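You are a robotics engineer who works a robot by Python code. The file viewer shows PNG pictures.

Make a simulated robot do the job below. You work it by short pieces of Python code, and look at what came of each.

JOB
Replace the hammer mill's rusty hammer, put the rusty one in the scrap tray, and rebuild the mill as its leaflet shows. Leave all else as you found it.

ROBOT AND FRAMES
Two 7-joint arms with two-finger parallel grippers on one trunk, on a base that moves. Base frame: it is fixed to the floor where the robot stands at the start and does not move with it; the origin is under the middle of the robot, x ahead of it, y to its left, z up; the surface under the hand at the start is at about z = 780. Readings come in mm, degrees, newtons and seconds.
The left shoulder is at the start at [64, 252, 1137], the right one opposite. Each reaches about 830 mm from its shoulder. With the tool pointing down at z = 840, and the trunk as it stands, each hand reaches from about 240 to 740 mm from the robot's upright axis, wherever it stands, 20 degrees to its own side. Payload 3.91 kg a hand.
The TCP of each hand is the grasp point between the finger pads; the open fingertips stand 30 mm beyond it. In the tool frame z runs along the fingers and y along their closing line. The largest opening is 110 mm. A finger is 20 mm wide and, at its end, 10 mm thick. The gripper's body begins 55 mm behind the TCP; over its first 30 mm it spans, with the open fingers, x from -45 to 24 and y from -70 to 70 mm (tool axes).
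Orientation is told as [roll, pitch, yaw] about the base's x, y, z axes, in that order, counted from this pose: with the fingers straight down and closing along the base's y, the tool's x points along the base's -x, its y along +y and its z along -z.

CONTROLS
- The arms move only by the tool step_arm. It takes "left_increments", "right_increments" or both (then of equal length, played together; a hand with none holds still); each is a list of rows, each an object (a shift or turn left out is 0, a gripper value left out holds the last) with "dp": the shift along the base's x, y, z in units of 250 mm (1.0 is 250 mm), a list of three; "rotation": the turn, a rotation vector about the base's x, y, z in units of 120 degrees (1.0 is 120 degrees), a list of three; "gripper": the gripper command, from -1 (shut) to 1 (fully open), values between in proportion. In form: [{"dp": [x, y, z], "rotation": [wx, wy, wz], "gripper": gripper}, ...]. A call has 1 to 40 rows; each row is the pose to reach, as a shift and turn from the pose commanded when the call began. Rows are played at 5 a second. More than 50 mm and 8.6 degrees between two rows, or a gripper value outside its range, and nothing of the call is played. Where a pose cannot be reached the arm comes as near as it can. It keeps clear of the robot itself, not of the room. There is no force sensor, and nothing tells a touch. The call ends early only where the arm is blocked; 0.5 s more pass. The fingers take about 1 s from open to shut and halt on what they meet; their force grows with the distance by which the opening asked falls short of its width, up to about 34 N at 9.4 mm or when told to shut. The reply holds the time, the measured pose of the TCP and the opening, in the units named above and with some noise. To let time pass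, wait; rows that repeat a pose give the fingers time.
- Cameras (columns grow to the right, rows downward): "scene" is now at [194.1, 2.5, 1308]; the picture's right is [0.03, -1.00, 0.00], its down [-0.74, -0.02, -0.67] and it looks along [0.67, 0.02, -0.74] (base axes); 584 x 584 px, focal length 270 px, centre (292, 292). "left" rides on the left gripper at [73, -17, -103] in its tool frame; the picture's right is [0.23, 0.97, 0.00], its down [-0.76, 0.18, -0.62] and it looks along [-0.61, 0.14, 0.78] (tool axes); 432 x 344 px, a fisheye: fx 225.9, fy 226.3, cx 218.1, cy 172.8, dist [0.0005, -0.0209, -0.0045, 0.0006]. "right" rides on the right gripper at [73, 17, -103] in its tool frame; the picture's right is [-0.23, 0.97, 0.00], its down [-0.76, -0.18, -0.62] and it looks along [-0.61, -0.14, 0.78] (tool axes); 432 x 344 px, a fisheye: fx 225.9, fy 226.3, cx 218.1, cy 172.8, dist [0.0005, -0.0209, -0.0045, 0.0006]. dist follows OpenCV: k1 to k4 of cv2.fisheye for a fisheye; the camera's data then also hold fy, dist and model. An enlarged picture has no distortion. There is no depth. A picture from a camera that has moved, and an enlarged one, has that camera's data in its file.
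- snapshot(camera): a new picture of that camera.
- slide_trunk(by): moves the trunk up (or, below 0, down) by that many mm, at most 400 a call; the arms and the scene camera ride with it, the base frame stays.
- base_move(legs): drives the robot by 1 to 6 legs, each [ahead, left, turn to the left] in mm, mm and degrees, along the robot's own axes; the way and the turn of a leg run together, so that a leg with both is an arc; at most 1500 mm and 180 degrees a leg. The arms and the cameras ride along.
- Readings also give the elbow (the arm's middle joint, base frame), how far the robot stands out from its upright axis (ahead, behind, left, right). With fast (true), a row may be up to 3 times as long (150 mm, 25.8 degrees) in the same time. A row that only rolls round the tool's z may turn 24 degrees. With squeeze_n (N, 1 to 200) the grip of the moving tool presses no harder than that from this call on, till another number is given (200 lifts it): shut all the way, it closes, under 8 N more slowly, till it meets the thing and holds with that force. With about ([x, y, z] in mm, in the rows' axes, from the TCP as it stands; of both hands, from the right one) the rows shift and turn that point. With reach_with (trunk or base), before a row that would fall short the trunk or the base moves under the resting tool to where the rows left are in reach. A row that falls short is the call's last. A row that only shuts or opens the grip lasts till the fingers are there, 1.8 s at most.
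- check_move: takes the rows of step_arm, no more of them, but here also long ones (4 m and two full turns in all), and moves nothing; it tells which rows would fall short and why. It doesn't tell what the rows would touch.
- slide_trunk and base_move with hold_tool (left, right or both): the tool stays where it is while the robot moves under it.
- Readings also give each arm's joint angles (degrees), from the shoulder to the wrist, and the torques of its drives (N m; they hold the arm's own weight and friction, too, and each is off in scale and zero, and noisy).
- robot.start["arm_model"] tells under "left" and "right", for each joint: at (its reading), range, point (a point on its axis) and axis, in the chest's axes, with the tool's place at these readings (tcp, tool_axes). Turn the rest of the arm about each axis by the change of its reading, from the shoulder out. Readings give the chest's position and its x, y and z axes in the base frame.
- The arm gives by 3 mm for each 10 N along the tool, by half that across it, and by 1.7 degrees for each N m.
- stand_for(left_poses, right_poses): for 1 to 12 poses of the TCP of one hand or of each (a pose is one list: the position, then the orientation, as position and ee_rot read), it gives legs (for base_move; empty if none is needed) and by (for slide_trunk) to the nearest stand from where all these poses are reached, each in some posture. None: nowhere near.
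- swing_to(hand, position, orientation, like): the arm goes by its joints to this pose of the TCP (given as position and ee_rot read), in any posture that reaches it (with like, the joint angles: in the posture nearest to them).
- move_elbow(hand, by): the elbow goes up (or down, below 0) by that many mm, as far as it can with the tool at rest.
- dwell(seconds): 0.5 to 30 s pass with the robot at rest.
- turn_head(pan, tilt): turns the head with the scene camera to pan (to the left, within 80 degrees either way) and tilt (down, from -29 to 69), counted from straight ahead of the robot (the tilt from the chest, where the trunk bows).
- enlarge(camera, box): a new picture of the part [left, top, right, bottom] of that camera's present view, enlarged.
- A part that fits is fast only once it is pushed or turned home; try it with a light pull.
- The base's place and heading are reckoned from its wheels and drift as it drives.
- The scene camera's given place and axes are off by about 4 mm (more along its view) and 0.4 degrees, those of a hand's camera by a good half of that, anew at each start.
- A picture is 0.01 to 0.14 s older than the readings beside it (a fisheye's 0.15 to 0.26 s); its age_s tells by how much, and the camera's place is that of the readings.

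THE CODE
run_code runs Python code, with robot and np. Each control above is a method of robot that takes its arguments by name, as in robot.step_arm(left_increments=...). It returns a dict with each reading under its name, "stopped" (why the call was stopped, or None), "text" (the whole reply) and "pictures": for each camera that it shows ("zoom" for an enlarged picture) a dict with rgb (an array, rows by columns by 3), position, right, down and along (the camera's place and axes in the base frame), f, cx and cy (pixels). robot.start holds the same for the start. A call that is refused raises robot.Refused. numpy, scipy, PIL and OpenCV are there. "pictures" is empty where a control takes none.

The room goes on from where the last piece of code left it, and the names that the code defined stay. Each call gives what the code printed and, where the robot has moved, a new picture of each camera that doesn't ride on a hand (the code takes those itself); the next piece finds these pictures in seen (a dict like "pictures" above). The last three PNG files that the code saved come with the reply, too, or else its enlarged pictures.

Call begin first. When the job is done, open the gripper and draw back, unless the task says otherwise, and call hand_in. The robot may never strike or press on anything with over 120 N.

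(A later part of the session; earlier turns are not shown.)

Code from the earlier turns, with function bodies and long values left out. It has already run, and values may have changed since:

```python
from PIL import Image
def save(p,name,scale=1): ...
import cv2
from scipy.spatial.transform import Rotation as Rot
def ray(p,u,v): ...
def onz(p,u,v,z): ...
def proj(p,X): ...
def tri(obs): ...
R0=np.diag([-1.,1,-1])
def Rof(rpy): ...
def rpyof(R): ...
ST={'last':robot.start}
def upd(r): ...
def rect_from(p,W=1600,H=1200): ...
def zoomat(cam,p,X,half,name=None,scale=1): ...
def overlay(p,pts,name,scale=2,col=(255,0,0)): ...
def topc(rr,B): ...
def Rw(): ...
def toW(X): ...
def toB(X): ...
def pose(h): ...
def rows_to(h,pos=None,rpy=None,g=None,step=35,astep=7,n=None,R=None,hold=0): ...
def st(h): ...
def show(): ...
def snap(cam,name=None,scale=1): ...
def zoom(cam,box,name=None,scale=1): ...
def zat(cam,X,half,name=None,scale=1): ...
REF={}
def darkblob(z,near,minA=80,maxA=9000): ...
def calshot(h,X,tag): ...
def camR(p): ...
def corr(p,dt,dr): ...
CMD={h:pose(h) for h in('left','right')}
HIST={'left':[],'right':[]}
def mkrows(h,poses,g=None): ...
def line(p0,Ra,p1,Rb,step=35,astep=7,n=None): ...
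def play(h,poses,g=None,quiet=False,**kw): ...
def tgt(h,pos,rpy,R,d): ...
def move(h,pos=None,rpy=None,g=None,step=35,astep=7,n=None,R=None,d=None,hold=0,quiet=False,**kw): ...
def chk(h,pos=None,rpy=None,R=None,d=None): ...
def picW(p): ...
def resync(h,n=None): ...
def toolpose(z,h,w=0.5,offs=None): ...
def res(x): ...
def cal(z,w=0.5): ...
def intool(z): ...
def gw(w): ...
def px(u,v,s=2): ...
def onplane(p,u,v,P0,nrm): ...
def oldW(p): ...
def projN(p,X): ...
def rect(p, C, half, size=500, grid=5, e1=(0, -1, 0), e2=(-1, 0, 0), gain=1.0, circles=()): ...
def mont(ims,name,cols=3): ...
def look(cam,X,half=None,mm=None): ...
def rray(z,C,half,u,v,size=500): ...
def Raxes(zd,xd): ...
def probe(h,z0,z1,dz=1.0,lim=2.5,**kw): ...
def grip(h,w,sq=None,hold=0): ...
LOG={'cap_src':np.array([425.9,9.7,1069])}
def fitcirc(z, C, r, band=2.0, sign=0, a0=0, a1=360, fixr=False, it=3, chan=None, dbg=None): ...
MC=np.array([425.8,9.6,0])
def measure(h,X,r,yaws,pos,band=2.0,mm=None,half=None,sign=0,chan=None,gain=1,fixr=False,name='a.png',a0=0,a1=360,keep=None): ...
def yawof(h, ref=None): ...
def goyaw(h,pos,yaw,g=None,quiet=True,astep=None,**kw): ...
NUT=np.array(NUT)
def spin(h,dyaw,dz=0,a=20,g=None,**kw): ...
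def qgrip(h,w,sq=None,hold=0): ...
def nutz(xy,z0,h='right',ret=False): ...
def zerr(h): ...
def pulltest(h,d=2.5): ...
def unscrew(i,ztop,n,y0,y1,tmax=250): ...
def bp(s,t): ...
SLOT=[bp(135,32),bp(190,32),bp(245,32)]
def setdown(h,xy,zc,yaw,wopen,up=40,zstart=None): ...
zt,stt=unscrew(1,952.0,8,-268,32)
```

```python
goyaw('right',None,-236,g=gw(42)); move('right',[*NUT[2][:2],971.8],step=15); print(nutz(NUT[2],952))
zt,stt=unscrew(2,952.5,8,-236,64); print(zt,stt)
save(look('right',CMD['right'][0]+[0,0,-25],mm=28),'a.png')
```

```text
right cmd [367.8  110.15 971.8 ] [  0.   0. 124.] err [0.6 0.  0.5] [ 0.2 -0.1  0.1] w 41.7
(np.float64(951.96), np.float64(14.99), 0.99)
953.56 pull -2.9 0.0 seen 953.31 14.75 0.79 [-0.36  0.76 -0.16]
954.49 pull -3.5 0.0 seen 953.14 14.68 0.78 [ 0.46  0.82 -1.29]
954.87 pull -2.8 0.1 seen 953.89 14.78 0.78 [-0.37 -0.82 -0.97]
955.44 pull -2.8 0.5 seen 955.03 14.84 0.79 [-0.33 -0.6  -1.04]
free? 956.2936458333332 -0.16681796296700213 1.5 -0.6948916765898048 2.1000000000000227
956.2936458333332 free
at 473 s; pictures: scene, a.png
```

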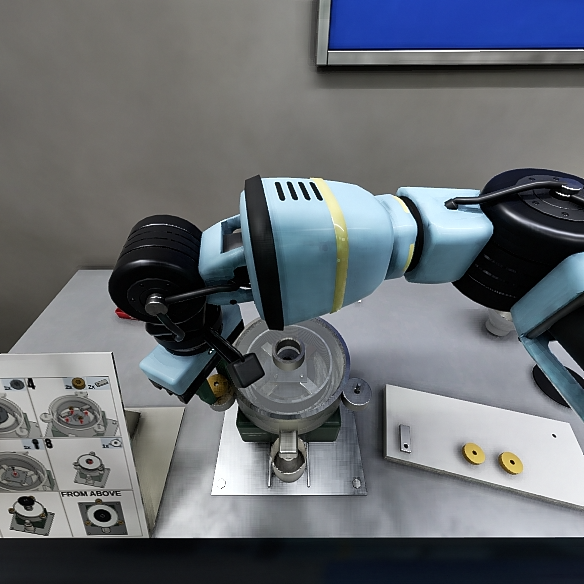

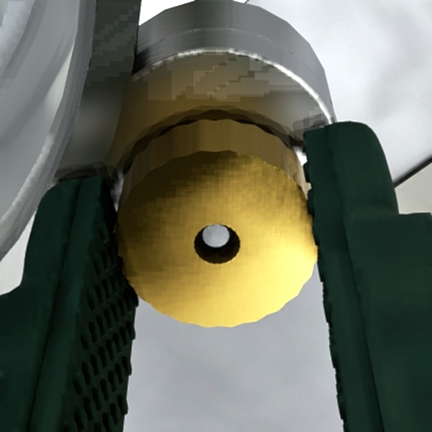

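```python
for k in range(3): print(pulltest('right',5))
move('right',d=[0,0,28]); goyaw('right',[370,-250,1020],-20)
LOG['nut2']=setdown('right',SLOT[2],840.0,-20,42); print(LOG['nut2'])
goyaw('right',[380,-200,1030],-60,g=gw(80)); goyaw('right',[*MC[:2],1020],-90)
LZ=[]
COL=measure('right',[*MC[:2],958],25.5,[-90,-210,20],[*MC[:2],1020],band=2,name='a.png',keep=LZ)
for z in LZ: print(fitcirc(z,COL,19.7,2))
```

```text
(np.float64(-0.34489167658978204), np.float64(5.2000000000000455))
(np.float64(-0.6448916765898502), np.float64(5.599999999999909))
(np.float64(-0.2579945764665581), np.float64(4.600000000000023))
right cmd [ 367.8   110.15 1023.09] [ 0.  0. 64.] err [-0.9  0.3  0.4] [-0.1  0.   0. ] w 28.7
[[842.   841.   840.   839.   838.   837.  ]
 [  0.33  -0.42  -0.42   0.13   1.13   1.94]]
[ 290.79 -400.75  838.54]
   -90 [426.27   9.2  958.  ] 25.78 0.72
   -210 [425.85  10.12 958.  ] 25.84 0.6
   20 [425.6   10.13 958.  ] 25.74 0.68
tri [425.94   9.85 958.38] [0.58, 0.15, 0.54]
(array([425.14,  10.07, 958.38]), np.float64(19.41806674618609), 0.36666666666666664)
(array([425.56,  10.43, 958.38]), np.float64(20.14784014001325), 0.475)
(array([425.44,  10.09, 958.38]), np.float64(20.712637444773218), 0.8166666666666667)
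at 497 s; pictures: scene, a.png
```

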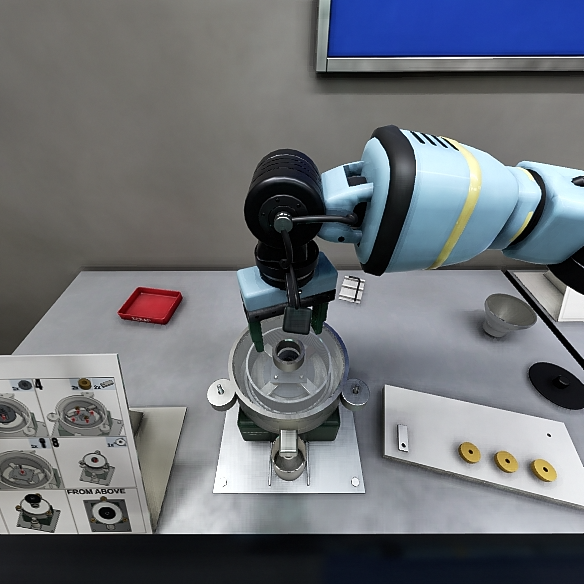

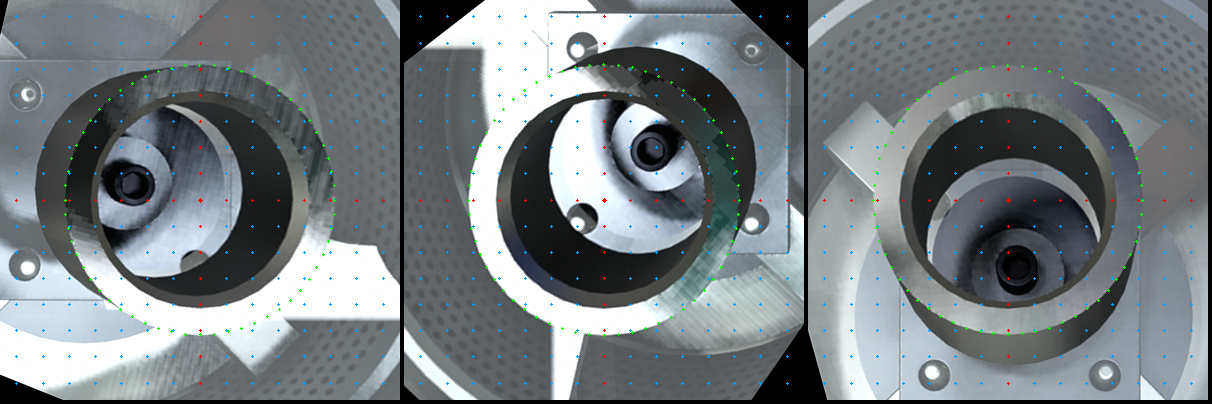

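```python
goyaw('right',[*MC[:2],1010],-90,g=gw(70)); move('right',[*MC[:2],969.5],step=15)
grip('right',0,200,hold=2); LOG['lid_src']=CMD['right'][0].copy(); print(ST['last']['right_joint torques'])
for dz in(2,2,3,5,5): print(pulltest('right',dz),ST['last']['right_joint torques'])
z=look('scene',np.array([410,10,940.]),mm=150); save(z,'a.png',2)
```

```text
right cmd [425.8   9.6 969.5] [  0.   0. -90.] err [-0.3  0.6 -0.6] [-0.  -0.1 -0.1] w 69.7
right width 51.6 err [-0.74  0.67 -0.5  -0.   -0.1  -0.1 ]
[14.4, 1.51, 8.17, -2.13, -0.35, -0.25, 0.12]
(np.float64(-2.4879860616533733), np.float64(0.0)) [15.98, 2.01, 10.52, -3.22, -0.17, -0.11, 0.08]
(np.float64(-0.8879860616534643), np.float64(3.7999999999999545)) [15.5, 2.16, 10.04, -2.62, -0.23, -0.08, 0.06]
(np.float64(-0.3879860616533506), np.float64(3.400000000000091)) [16.05, 1.78, 9.62, -2.66, -0.3, -0.2, 0.13]
(np.float64(-0.8379860616533961), np.float64(4.599999999999909)) [15.89, 1.99, 9.77, -3.16, -0.28, -0.06, 0.06]
(np.float64(-0.10264330464679006), np.float64(6.100000000000023)) [15.1, 1.97, 9.4, -2.48, -0.27, -0.14, 0.04]
at 506 s; pictures: scene, a.png
```

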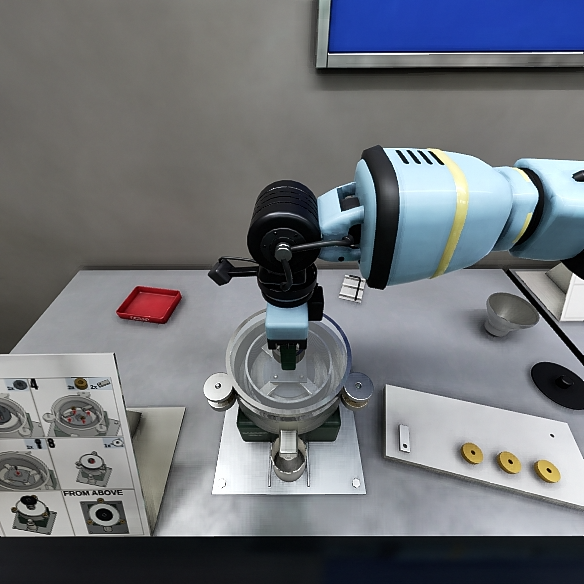

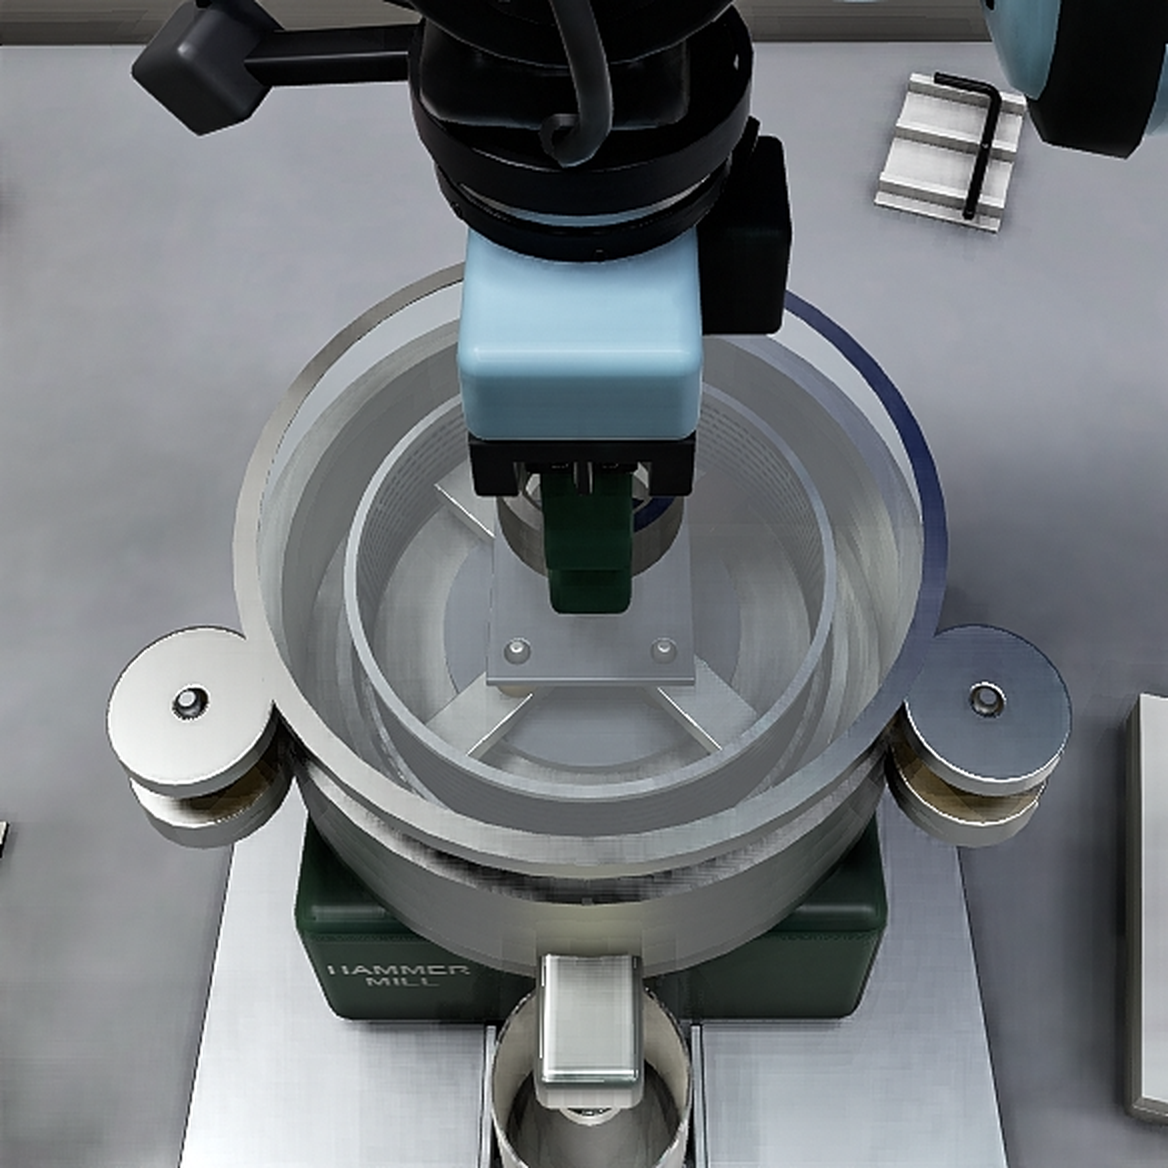

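```python
move('right',d=[0,0,20],step=8); move('right',d=[0,0,30]); LIDV=look('scene',np.array([410,10,980.]),mm=150)
move('right',[565,-300,1036]); move('right',[565,-300,870]); move('right',[565,-300,838],step=15)
o=probe('right',832,812,lim=1.7); print(o[:,:2].T); save(LIDV,'a.png')
```

```text
right cmd [ 425.8    9.6 1006.5] [  0.   0. -90.] err [ 0.6 -0.2 -1.2] [-0.  -0.1 -0.1] w 51.6
right cmd [ 425.8    9.6 1036.5] [  0.   0. -90.] err [ 0.4 -1.1  2.1] [-0.  -0.2 -0.1] w 51.6
right cmd [ 565. -300. 1036.] [  0.   0. -90.] err [-0.9 -0.8  0.6] [-0.  -0.  -0.1] w 51.6
right cmd [ 565. -300.  870.] [  0.   0. -90.] err [ 0.2 -1.6 -1.3] [-0.  -0.  -0.1] w 51.6
right cmd [ 565. -300.  838.] [  0.   0. -90.] err [ 0.7 -0.6 -0.3] [-0.  -0.1 -0.1] w 51.6
[[832.   831.   830.   829.   828.   827.   826.   825.   824.   823.
  822.   821.   820.   819.  ]
 [ -0.09   1.11   0.71   0.71   1.31   0.31   1.31   1.21  -0.64  -0.04
   -0.09   0.66   1.15   2.15]]
at 520 s; pictures: scene, a.png
```

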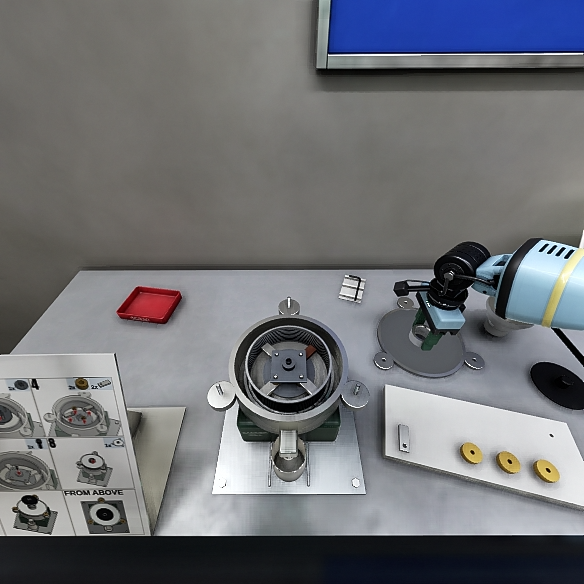

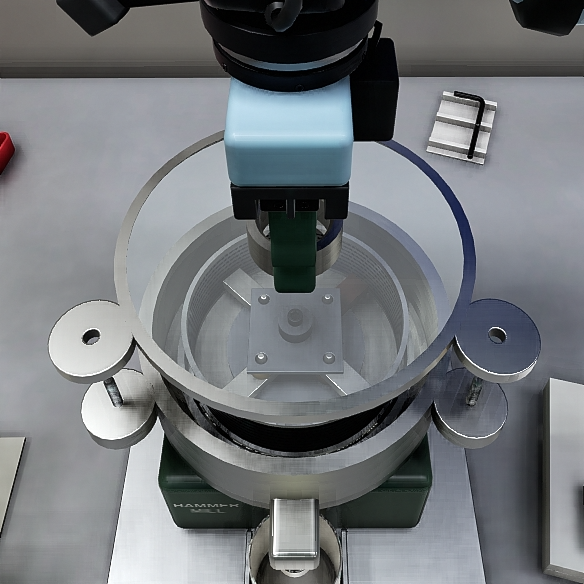

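```python
move('right',[565,-300,820.8],quiet=True); LOG['lid_dst']=CMD['right'][0].copy()
qgrip('right',70,hold=1); move('right',d=[0,0,50]); move('right',[500,-250,1010])
z=look('scene',np.array([426,10,910.]),mm=75); save(z,'a.png',2); OPEN0=z
goyaw('right',[*MC[:2],1000],-90,g=gw(90)); 
CH=[];ims=[]
for yw,zz in((-90,985),(-180,985),(-270,985),(0,985)):
    goyaw('right',[*MC[:2],zz],yw); upd(robot.dwell(seconds=0.5)); z=look('right',np.array([*MC[:2],912.]),mm=65); z2=look('right',np.array([*MC[:2],922.])); CH.append((z,z2)); ims.append(rect(z,[*MC[:2],910],65,size=650,grid=10,gain=1.3))
mont(ims,'b.png',2); mont([rect(z2,[*MC[:2],924],15,size=500,gain=1.8) for z,z2 in CH],'c.png',2)
```

```text
right cmd [ 565.  -300.   870.8] [  0.   0. -90.] err [-0.4  0.4 -0.9] [-0.  -0.  -0.2] w 69.6
right cmd [ 500. -250. 1010.] [  0.   0. -90.] err [-0.7 -0.5  0.9] [-0.2 -0.2 -0.2] w 69.6
at 535 s; pictures: scene, a.png, b.png, c.png
```

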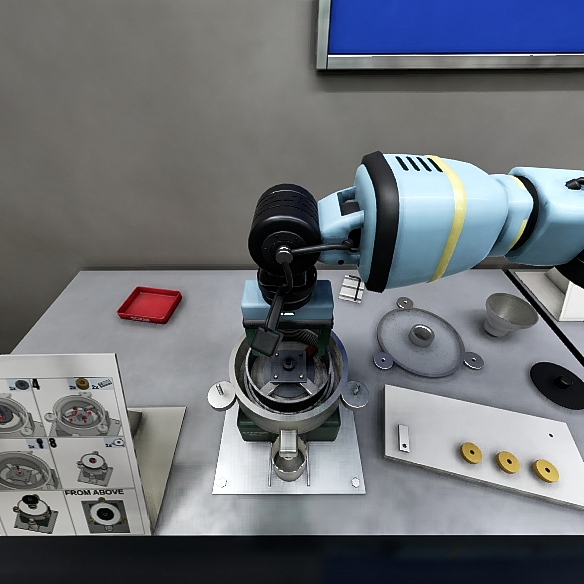

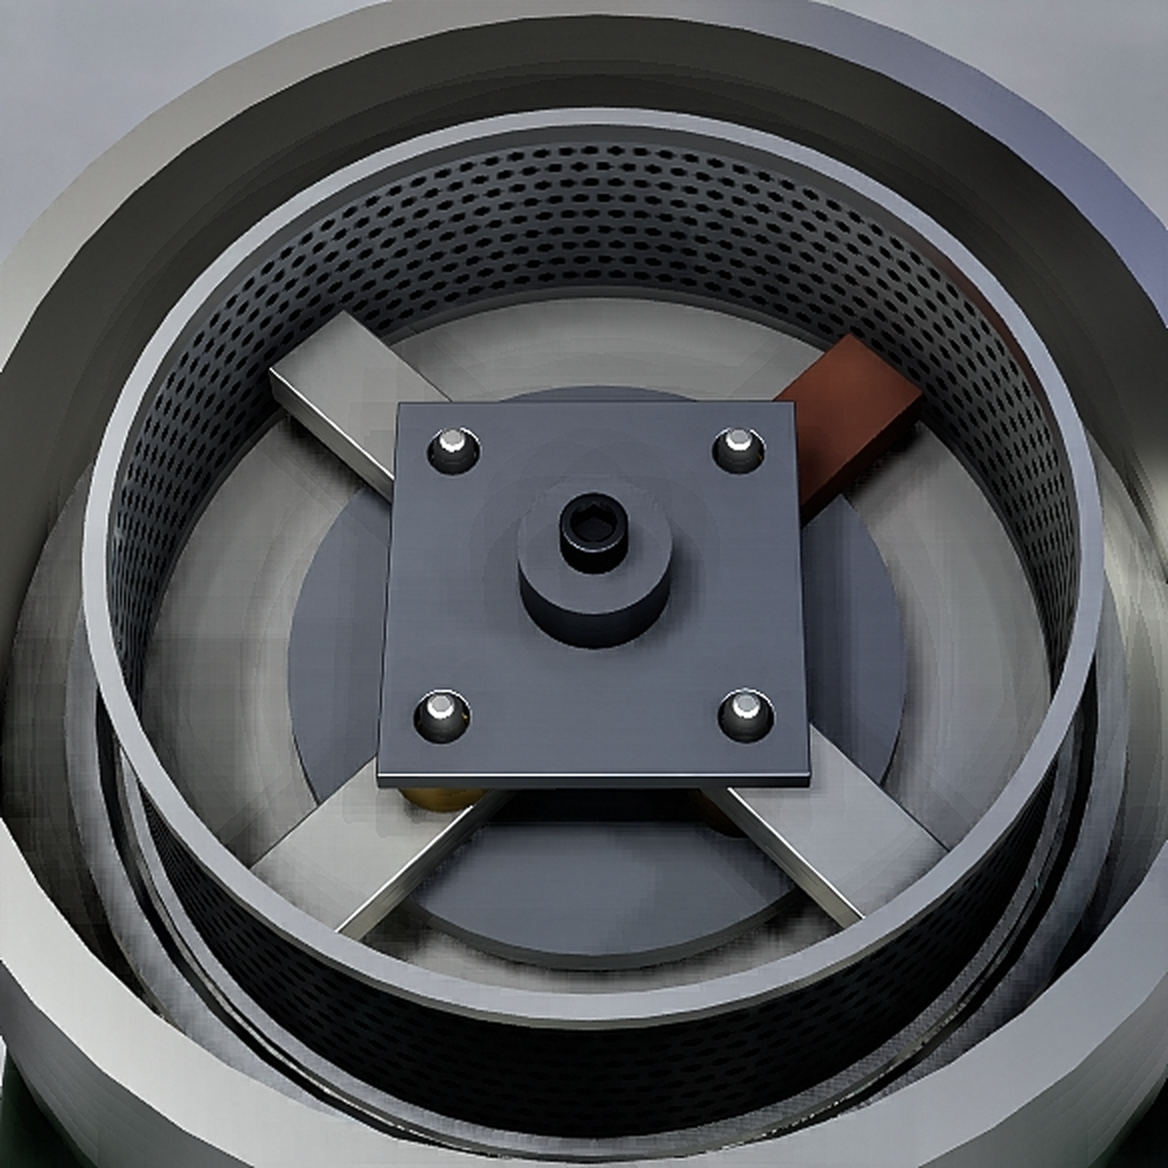

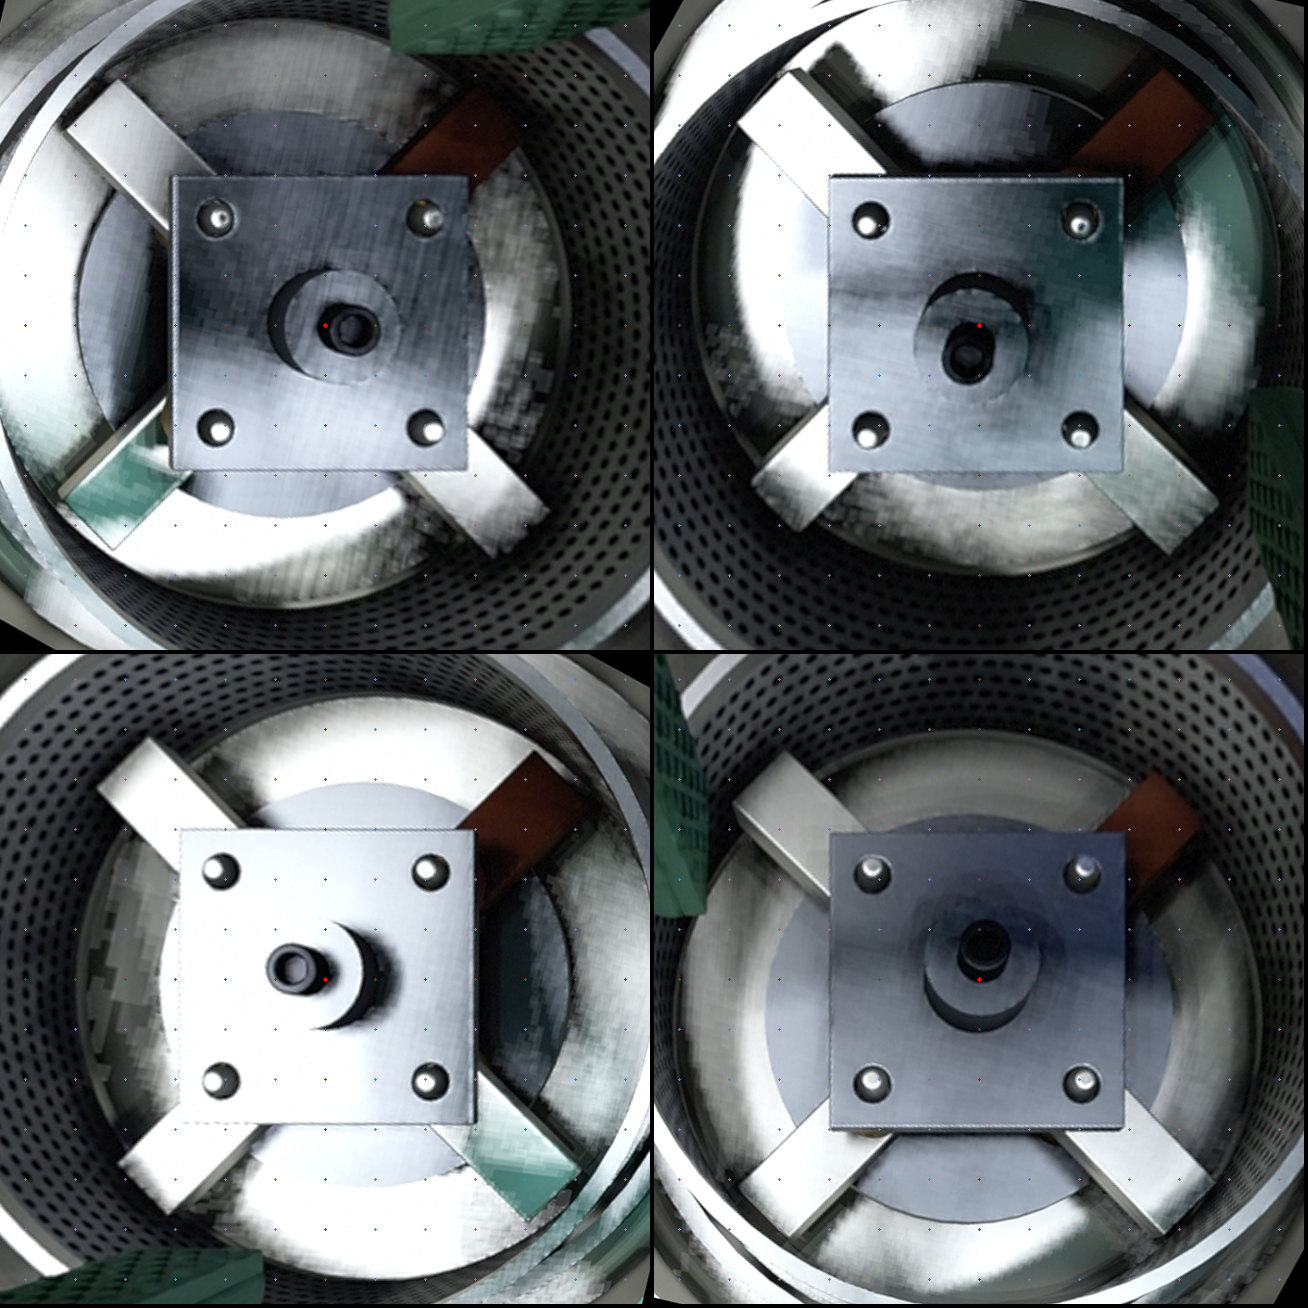

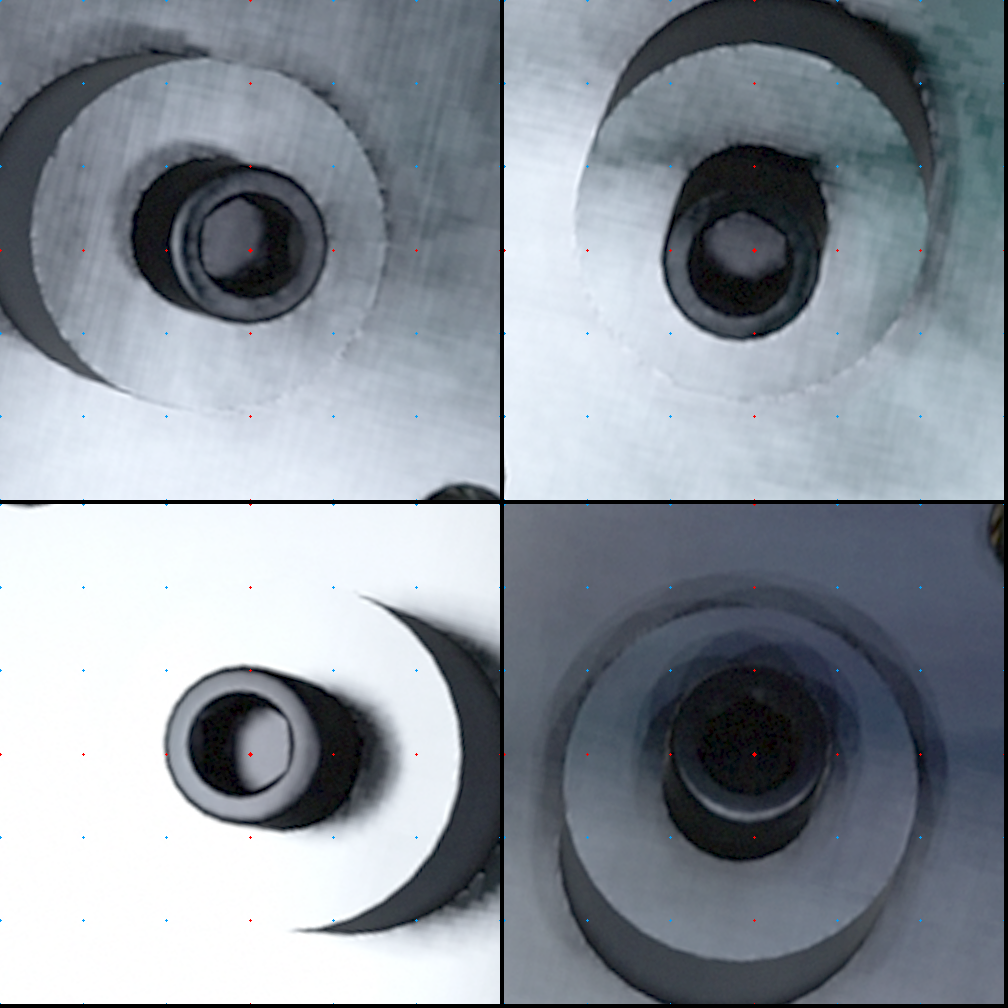

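```python
obs=[rray(z2,[*MC[:2],924],15,u,v) for (z,z2),(u,v) in zip(CH,[(251,245),(237,260),(241,241),(245,235)])]
print(tri(obs))
obs=[]
for z,z2 in CH[:3]:
    C,rr,q=fitcirc(z2,[425.9,9.9,925],3.1,0.8,+1); print(C,rr,q); obs.append((z2,*proj(z2,C)))
print(tri(obs))
for nm,(u,v) in dict(tip=(1029,192),bend=(1058,48),short=(990,30)).items(): print(nm,onz(REF['nuts'],*px(u,v),789))
goyaw('right',[480,-170,1010],-10,g=gw(40))
for zz,pit in((900,0),(900,-15),(820,-15),(820,-25),(820,-32)):
    print(zz,pit); chk('right',[735,-175,zz],[0,pit,-10])
```

```text
(array([426.1 ,   9.99, 925.19]), [0.14, 0.41, 0.38, 0.06])
[426.19   9.99 925.  ] 3.25896945181863 0.9916666666666667
[425.41  10.32 925.  ] 3.234997280381676 0.7
[426.25   9.67 925.  ] 3.224368124194753 1.0
(array([426.03,   9.99, 925.28]), [0.21, 0.52, 0.45])
tip [ 689.89 -166.29  789.  ]
bend [ 776.63 -193.34  789.  ]
short [ 788.51 -165.19  789.  ]
900 0
right hand would fall short: row 7, 8 (row 7: the arm is stretched; short by 3.0 mm and 0.0 degrees; no clear posture reaches the last pose from here; it does with the base 100.0 mm ahead and 0.0 to the left; it does with the tool turned by [-14.0, -26.0, 0.0] degrees about the base axes; with reach_with the robot looks for a place from which the rows are in reach)
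900 -15
every row is in reach
820 -15
every row is in reach
820 -25
every row is in reach
820 -32
every row is in reach
at 537 s; pictures: scene
```

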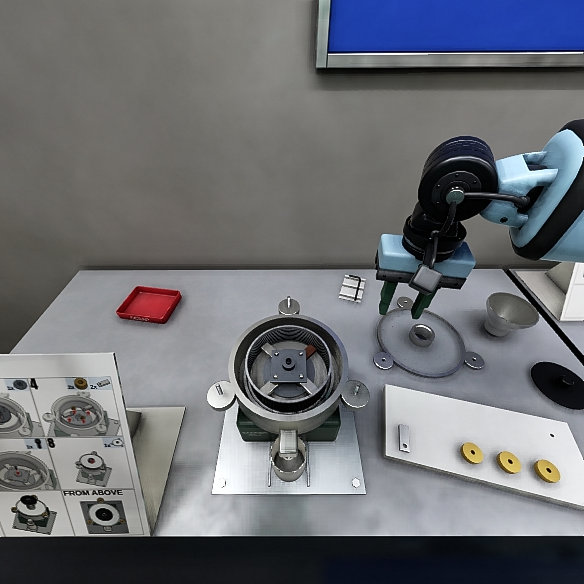

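```python
SCREW=np.array([426.0,9.95,925.2])
KC=np.array([730,-175,790.]); KV=[]
for pos,rpy in(([715,-175,870],[0,-15,-17]),([690,-175,880],[0,-15,35]),([690,-175,880],[0,-15,-70])):
    R=Rot.from_euler('z',-17,degrees=True).as_matrix()@Rot.from_euler('y',-15,degrees=True).as_matrix()@Rot.from_euler('z',rpy[2]+17,degrees=True).as_matrix()@R0
    if not KV: move('right',[640,-175,950],R=R,g=1)
    move('right',pos,R=R); upd(robot.dwell(seconds=0.5)); KV.append(look('right',KC,mm=62))
mont([rect(z,KC,60,size=720,grid=10,gain=1.5) for z in KV],'a.png',2); show()
```

```text
right cmd [ 640. -175.  950.] [  0. -15. -17.] err [-0.7 -1.9  0.8] [0.2 0.  0.2] w 110.0
right cmd [ 715. -175.  870.] [  0. -15. -17.] err [-0.4 -0.1 -0.1] [0.2 0.1 0.2] w 110.0
right cmd [ 690. -175.  880.] [-11.9  -9.2  36. ] err [ 1.  -3.   0.6] [-0.1 -0.2 -0.3] w 110.0
right cmd [ 690. -175.  880.] [ 12.1  -9.  -70.9] err [-0.2 -0.1  0.3] [-0.  -0.3 -0.4] w 110.0
t 546.6 chest [  44.19    2.95 1152.7 ]
  left [ 225.9  347.7 1135. ] [-0.1 -0.1 20.7] w 110.1 q [149.7, 86.8, -75.2, 142.8, 132.6, -115.1, 87.0] elb [  97.31  587.38 1175.3 ]
  right [ 689.8 -175.2  880.4] [ 12.4  -9.1 -71.3] w 110.0 q [115.7, 17.6, -106.0, 56.5, -94.7, 67.9, -67.7] elb [ 385.92 -325.66 1132.1 ]
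at 547 s; pictures: scene, a.png
```

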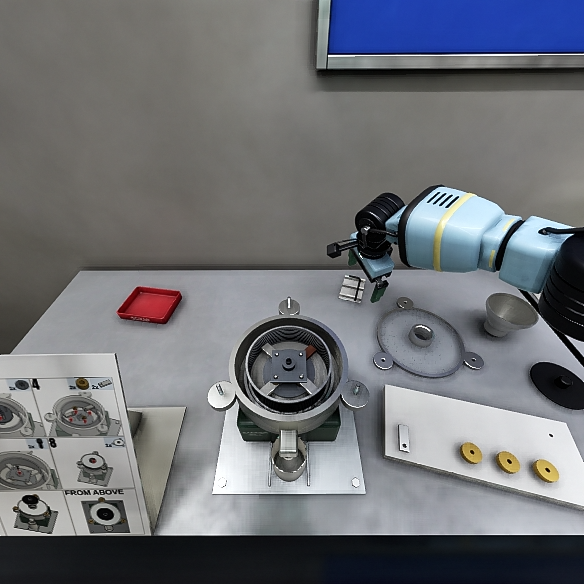

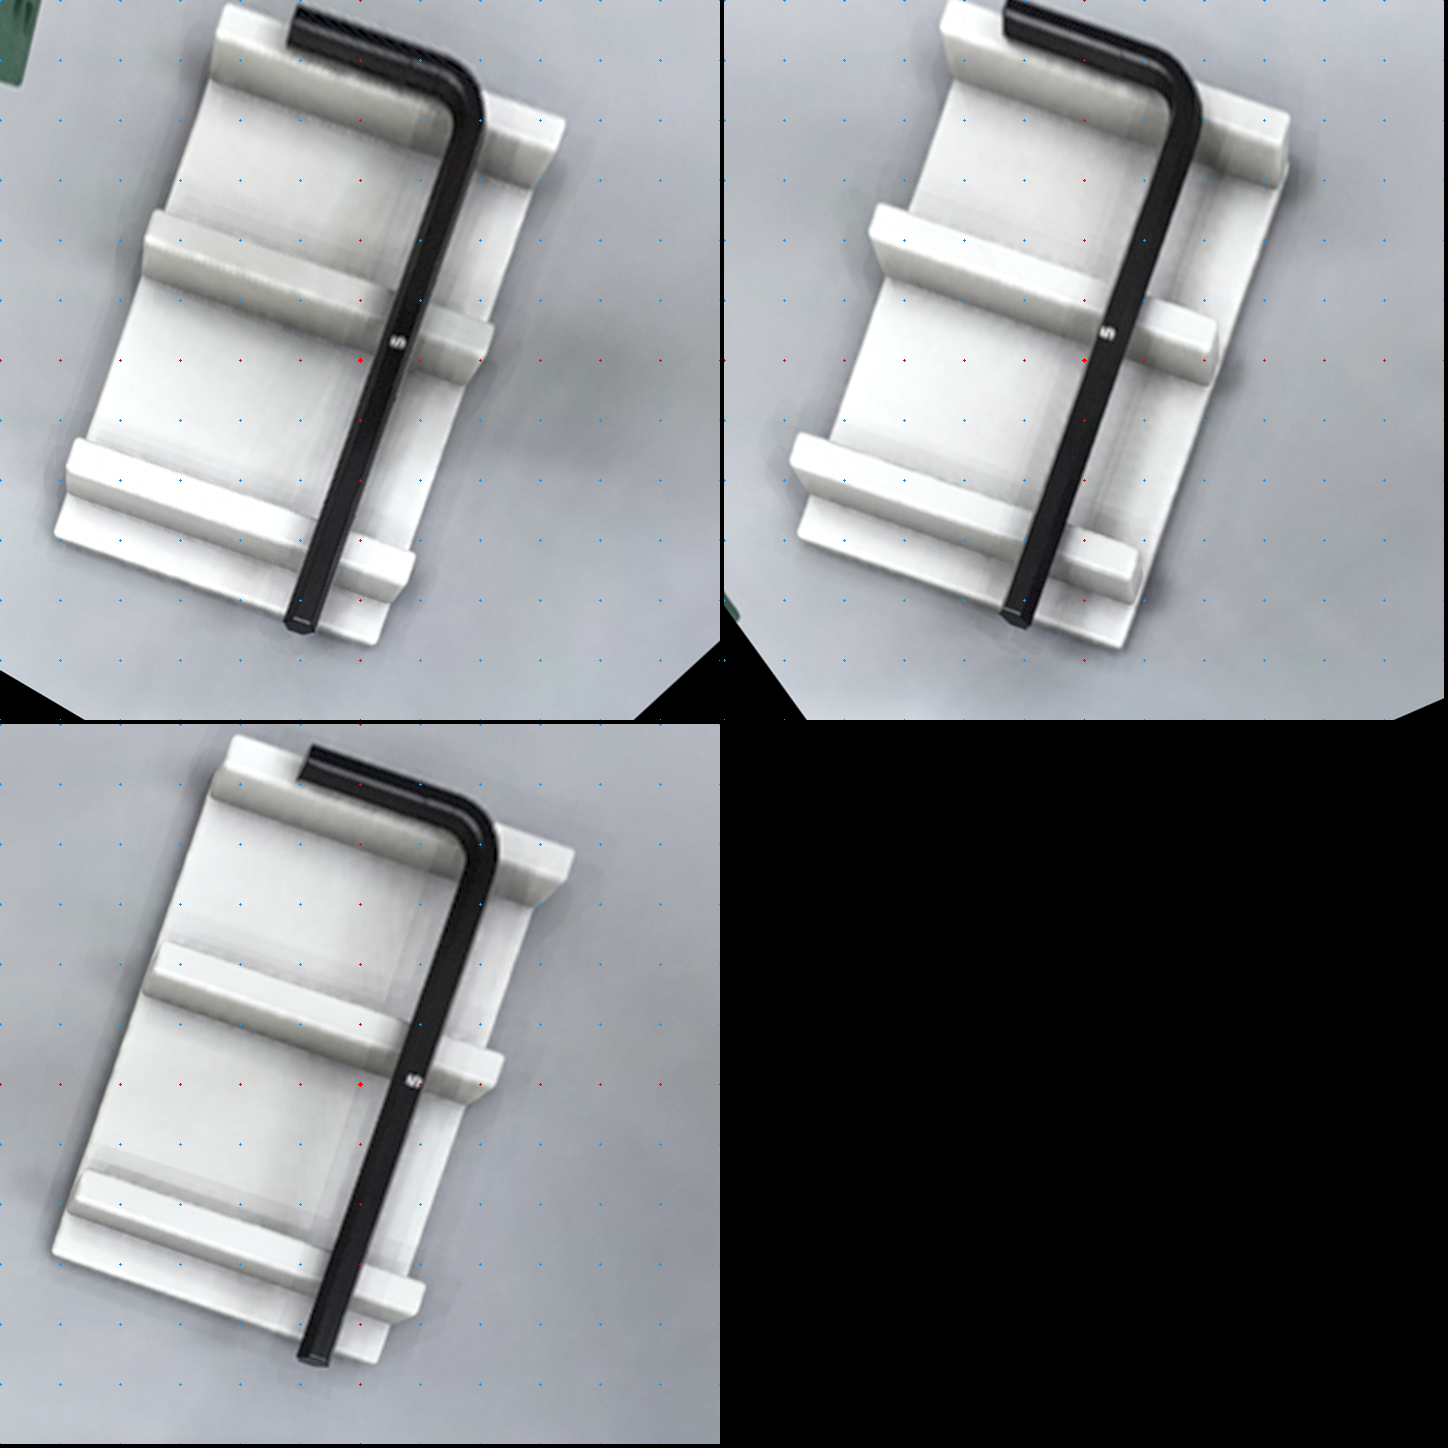

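```python
def trr(zs,C,half,uvs,size): return tri([rray(z,C,half,u,v,size) for z,(u,v) in zip(zs,uvs)])
print('5',trr(KV,KC,60,[(398,342),(383,333),(414,357)],720))
print('rib',trr(KV,KC,60,[(145,236),(145,231),(152,246)],720))
print('base',trr(KV,KC,60,[(54,532),(73,535),(52,527)],720))
print('tip',trr(KV,KC,60,[(300,627),(292,619),(314,636)],720))
R=Rot.from_euler('z',-17,degrees=True).as_matrix()@Rot.from_euler('y',-30,degrees=True).as_matrix()@R0
move('right',[672,-162,845],R=R); upd(robot.dwell(seconds=0.5))
z=look('right',np.array([685,-166,792.])); im=(255*(z['rgb']/255.)**0.45).astype(np.uint8); KV.append(z)
Image.fromarray(im).resize((1000,1000),Image.LANCZOS).save('a.png')
```

```text
5 (array([ 727.38, -179.38,  798.54]), [0.75, 0.54, 0.46])
rib (array([ 748.34, -139.61,  792.79]), [0.63, 0.79, 0.68])
base (array([ 703.95, -124.48,  784.31]), [0.64, 0.5, 0.4])
tip (array([ 683.33, -164.45,  796.05]), [0.77, 0.54, 0.45])
right cmd [ 672. -162.  845.] [ -0. -30. -17.] err [0.3 0.2 0.7] [-0.1  0.  -0.1] w 110.0
at 549 s; pictures: scene, a.png
```

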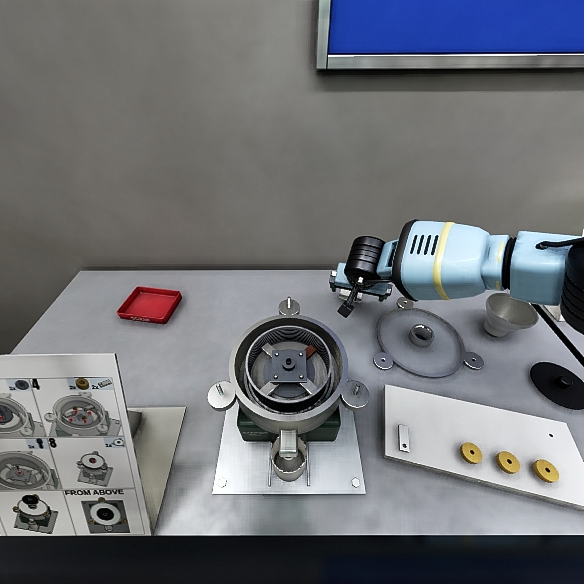

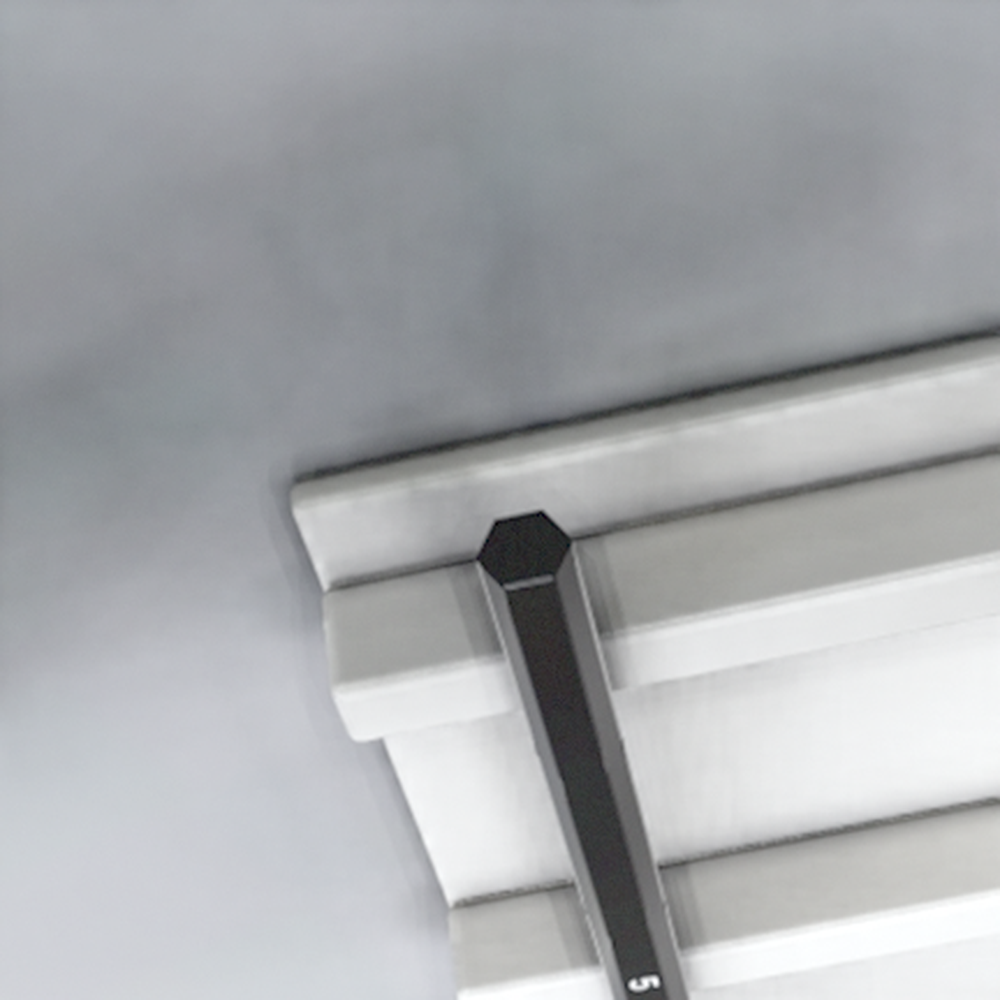

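```python
def Rz(a): return Rot.from_euler('z',a,degrees=True).as_matrix()
def Ry(a): return Rot.from_euler('y',a,degrees=True).as_matrix()
KYAW=-18.7; kd=Rz(KYAW)@np.array([1.,0,0]); KTIP=np.array([683.3,-164.5,795.1])
RA=Rz(KYAW)@Ry(-15)@R0; G=KTIP+29*kd; PA=G-24*RA[:,2]; print(PA)
move('right',PA+[0,0,30],R=RA,g=gw(22)); move('right',PA+[0,0,12],step=10); upd(robot.dwell(seconds=0.5))
z=look('right',G,mm=30); 
def draw(z,pts,scale=2,gain=1.0,lines=()):
    im=cv2.resize((255*(z['rgb']/255.)**(1/gain)).astype(np.uint8),None,fx=scale,fy=scale,interpolation=cv2.INTER_CUBIC).copy()
    for X in pts:
        u,v=(proj(z,X)+0.5)*scale-0.5
        if abs(u)<1e4 and abs(v)<1e4: cv2.circle(im,(int(round(u)),int(round(v))),2,(255,0,0),-1)
    return im
Image.fromarray(draw(z,[KTIP+s*kd for s in range(0,100,5)],gain=1.5)).save('a.png')
```

```text
[ 704.89 -171.81  818.28]
right cmd [ 704.89 -171.81  848.28] [  0.  -15.  -18.7] err [ 0.8  0.3 -1.6] [ 0.   0.1 -0. ] w 21.5
right cmd [ 704.89 -171.81  830.28] [  0.  -15.  -18.7] err [ 1.  -0.2  0. ] [-0.1  0.  -0. ] w 21.5
at 551 s; pictures: scene, a.png
```

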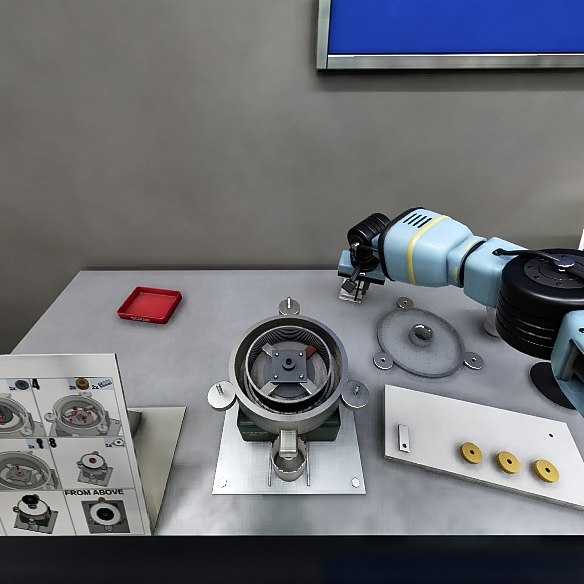

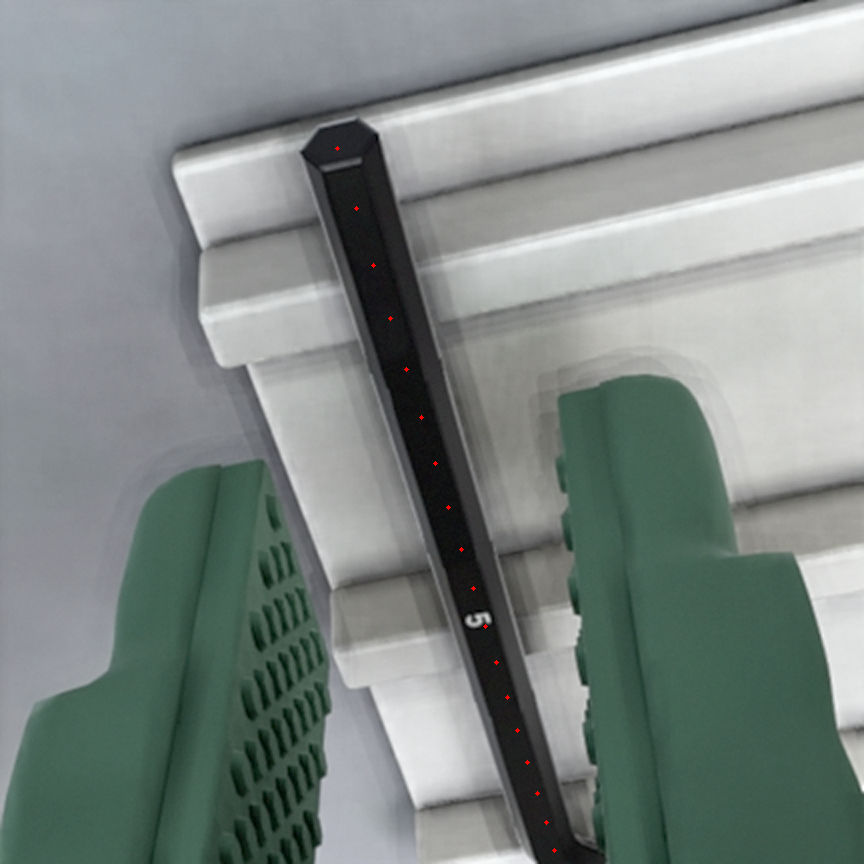

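```python
move('right',PA,step=6); LOG['key_src']=(PA.copy(),RA.copy())
grip('right',0,20,hold=2); z0=look('right',G+20*kd,mm=55)
move('right',d=[0,0,10],step=5); move('right',d=[-20,0,40]); upd(robot.dwell(seconds=0.5)); z1=look('right',G+20*kd+[-20,0,50],mm=55)
mont([draw(z0,[],gain=1.5),draw(z1,[],gain=1.5)],'a.png'); KA=[z0,z1]
```

```text
right cmd [ 704.89 -171.81  818.28] [  0.  -15.  -18.7] err [-0.4 -0.2  0.8] [-0.2  0.1 -0.2] w 21.5
right width 4.6 err [-0.43 -0.17  0.62 -0.18  0.06 -0.15]
right cmd [ 704.89 -171.81  828.28] [  0.  -15.  -18.7] err [ 0.9 -0.3 -0.8] [-0.2  0.1 -0.2] w 4.6
right cmd [ 684.89 -171.81  868.28] [  0.  -15.  -18.7] err [0.3 0.5 0.1] [-0.2  0.1 -0.2] w 4.6
at 556 s; pictures: scene, a.png
```

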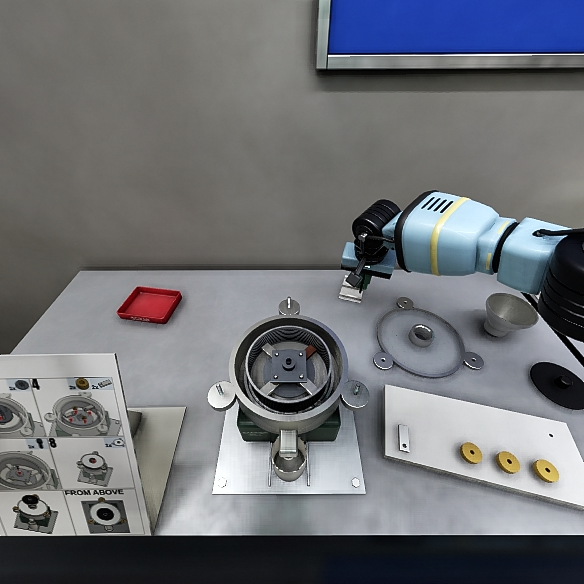

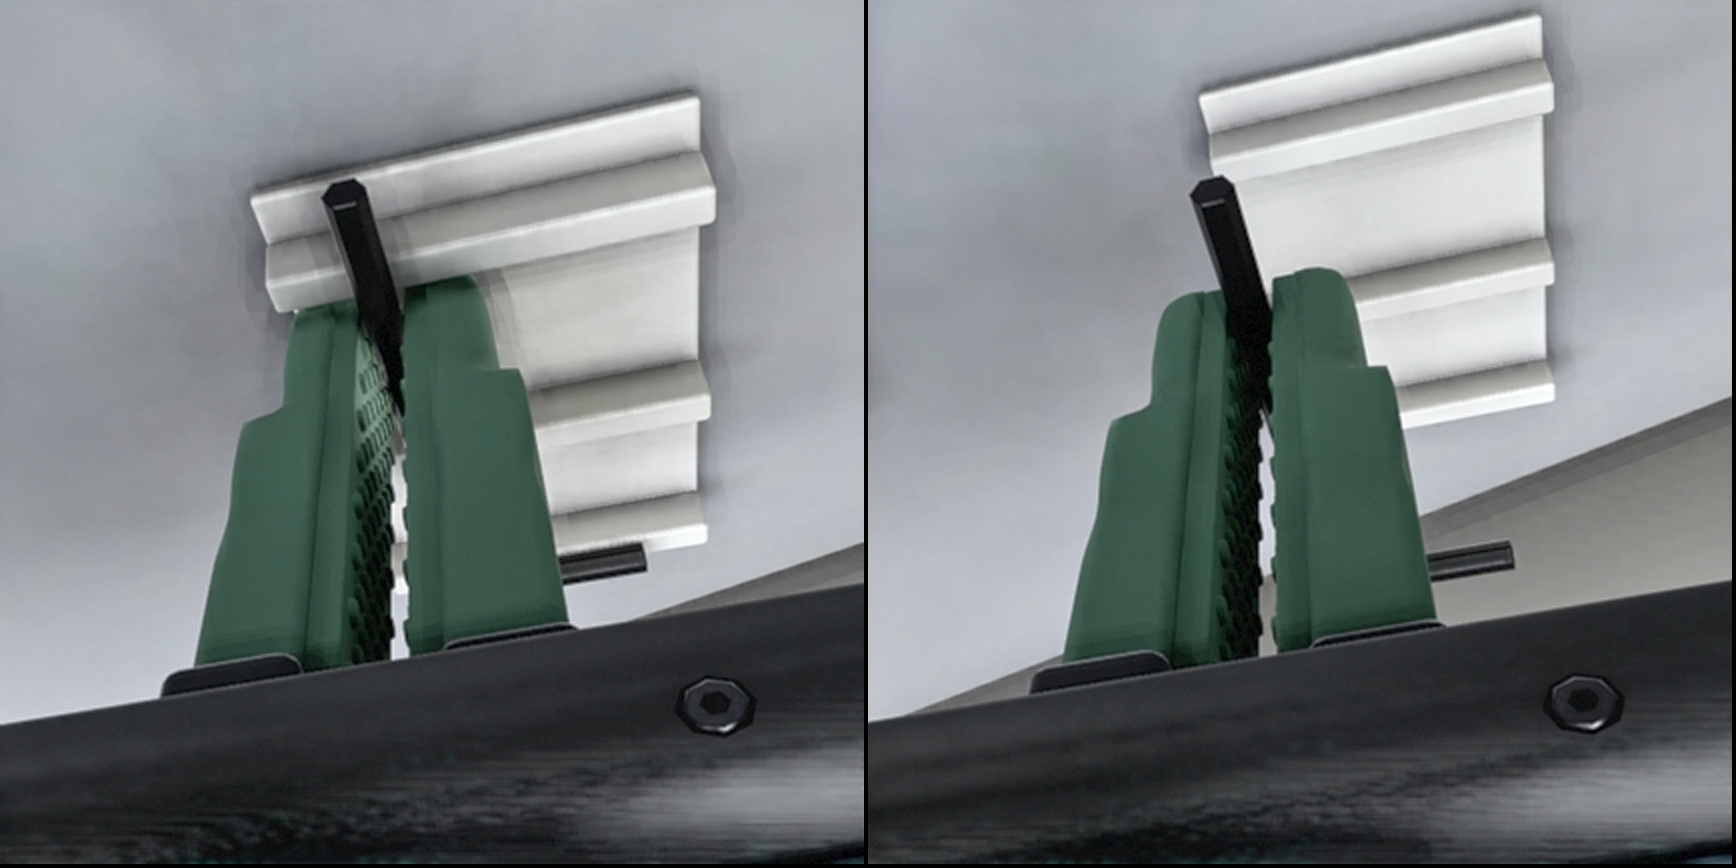

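```python
KEYA={'tip':RA.T@(KTIP-PA),'k':RA.T@kd,'s':np.array([0,1.,0])}
def RAho(psi):
    k=Rz(psi)@np.array([1.,0,0]); n=Rz(psi-90)@np.array([1.,0,0]); z=k*np.sin(np.radians(15))+n*np.cos(np.radians(15)); y=np.array([0,0,-1.]); return np.c_[np.cross(y,z),y,z]
move('right',[560,-200,1040],R=RA)
for psi in(180,160,140):
    print(psi); chk('right',[490,-150,1050],R=RAho(psi))
chk('left',[400,250,1130],[0,0,0]); show()
```

```text
right cmd [ 560. -200. 1040.] [  0.  -15.  -18.7] err [2.1 1.8 0.4] [-0.2  0.2 -0.2] w 4.6
180
every row is in reach
160
right hand would fall short: row 18, 19, 20, 21, 22, 23, 24, 25, 26 (row 18: joint 5, 7 at its end (1 is at the shoulder); short by 2.0 mm and 4.0 degrees; another posture of the arm reaches the last pose; with reach_with the robot looks for a place from which the rows are in reach)
140
right hand would fall short: row 15, 16, 17, 18, 19, 20, 21, 22, 23, 24 (row 15: joint 5, 7 at its end (1 is at the shoulder); short by 4.0 mm and 7.0 degrees; another posture of the arm reaches the last pose; with reach_with the robot looks for a place from which the rows are in reach)
every row is in reach
t 557.7 chest [  44.6     2.98 1152.7 ]
  left [ 226.2  347.7 1134.7] [-0.1  0.  20.7] w 110.1 q [149.7, 86.8, -75.2, 142.8, 132.6, -115.1, 87.0] elb [  97.31  587.38 1175.3 ]
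  right [ 562.1 -198.2 1040.4] [ -0.2 -14.9 -18.8] w 4.6 q [139.0, 37.0, -107.5, 98.2, -87.3, 81.2, -101.8] elb [ 326.56 -426.23 1246.9 ]
at 558 s; pictures: scene
```

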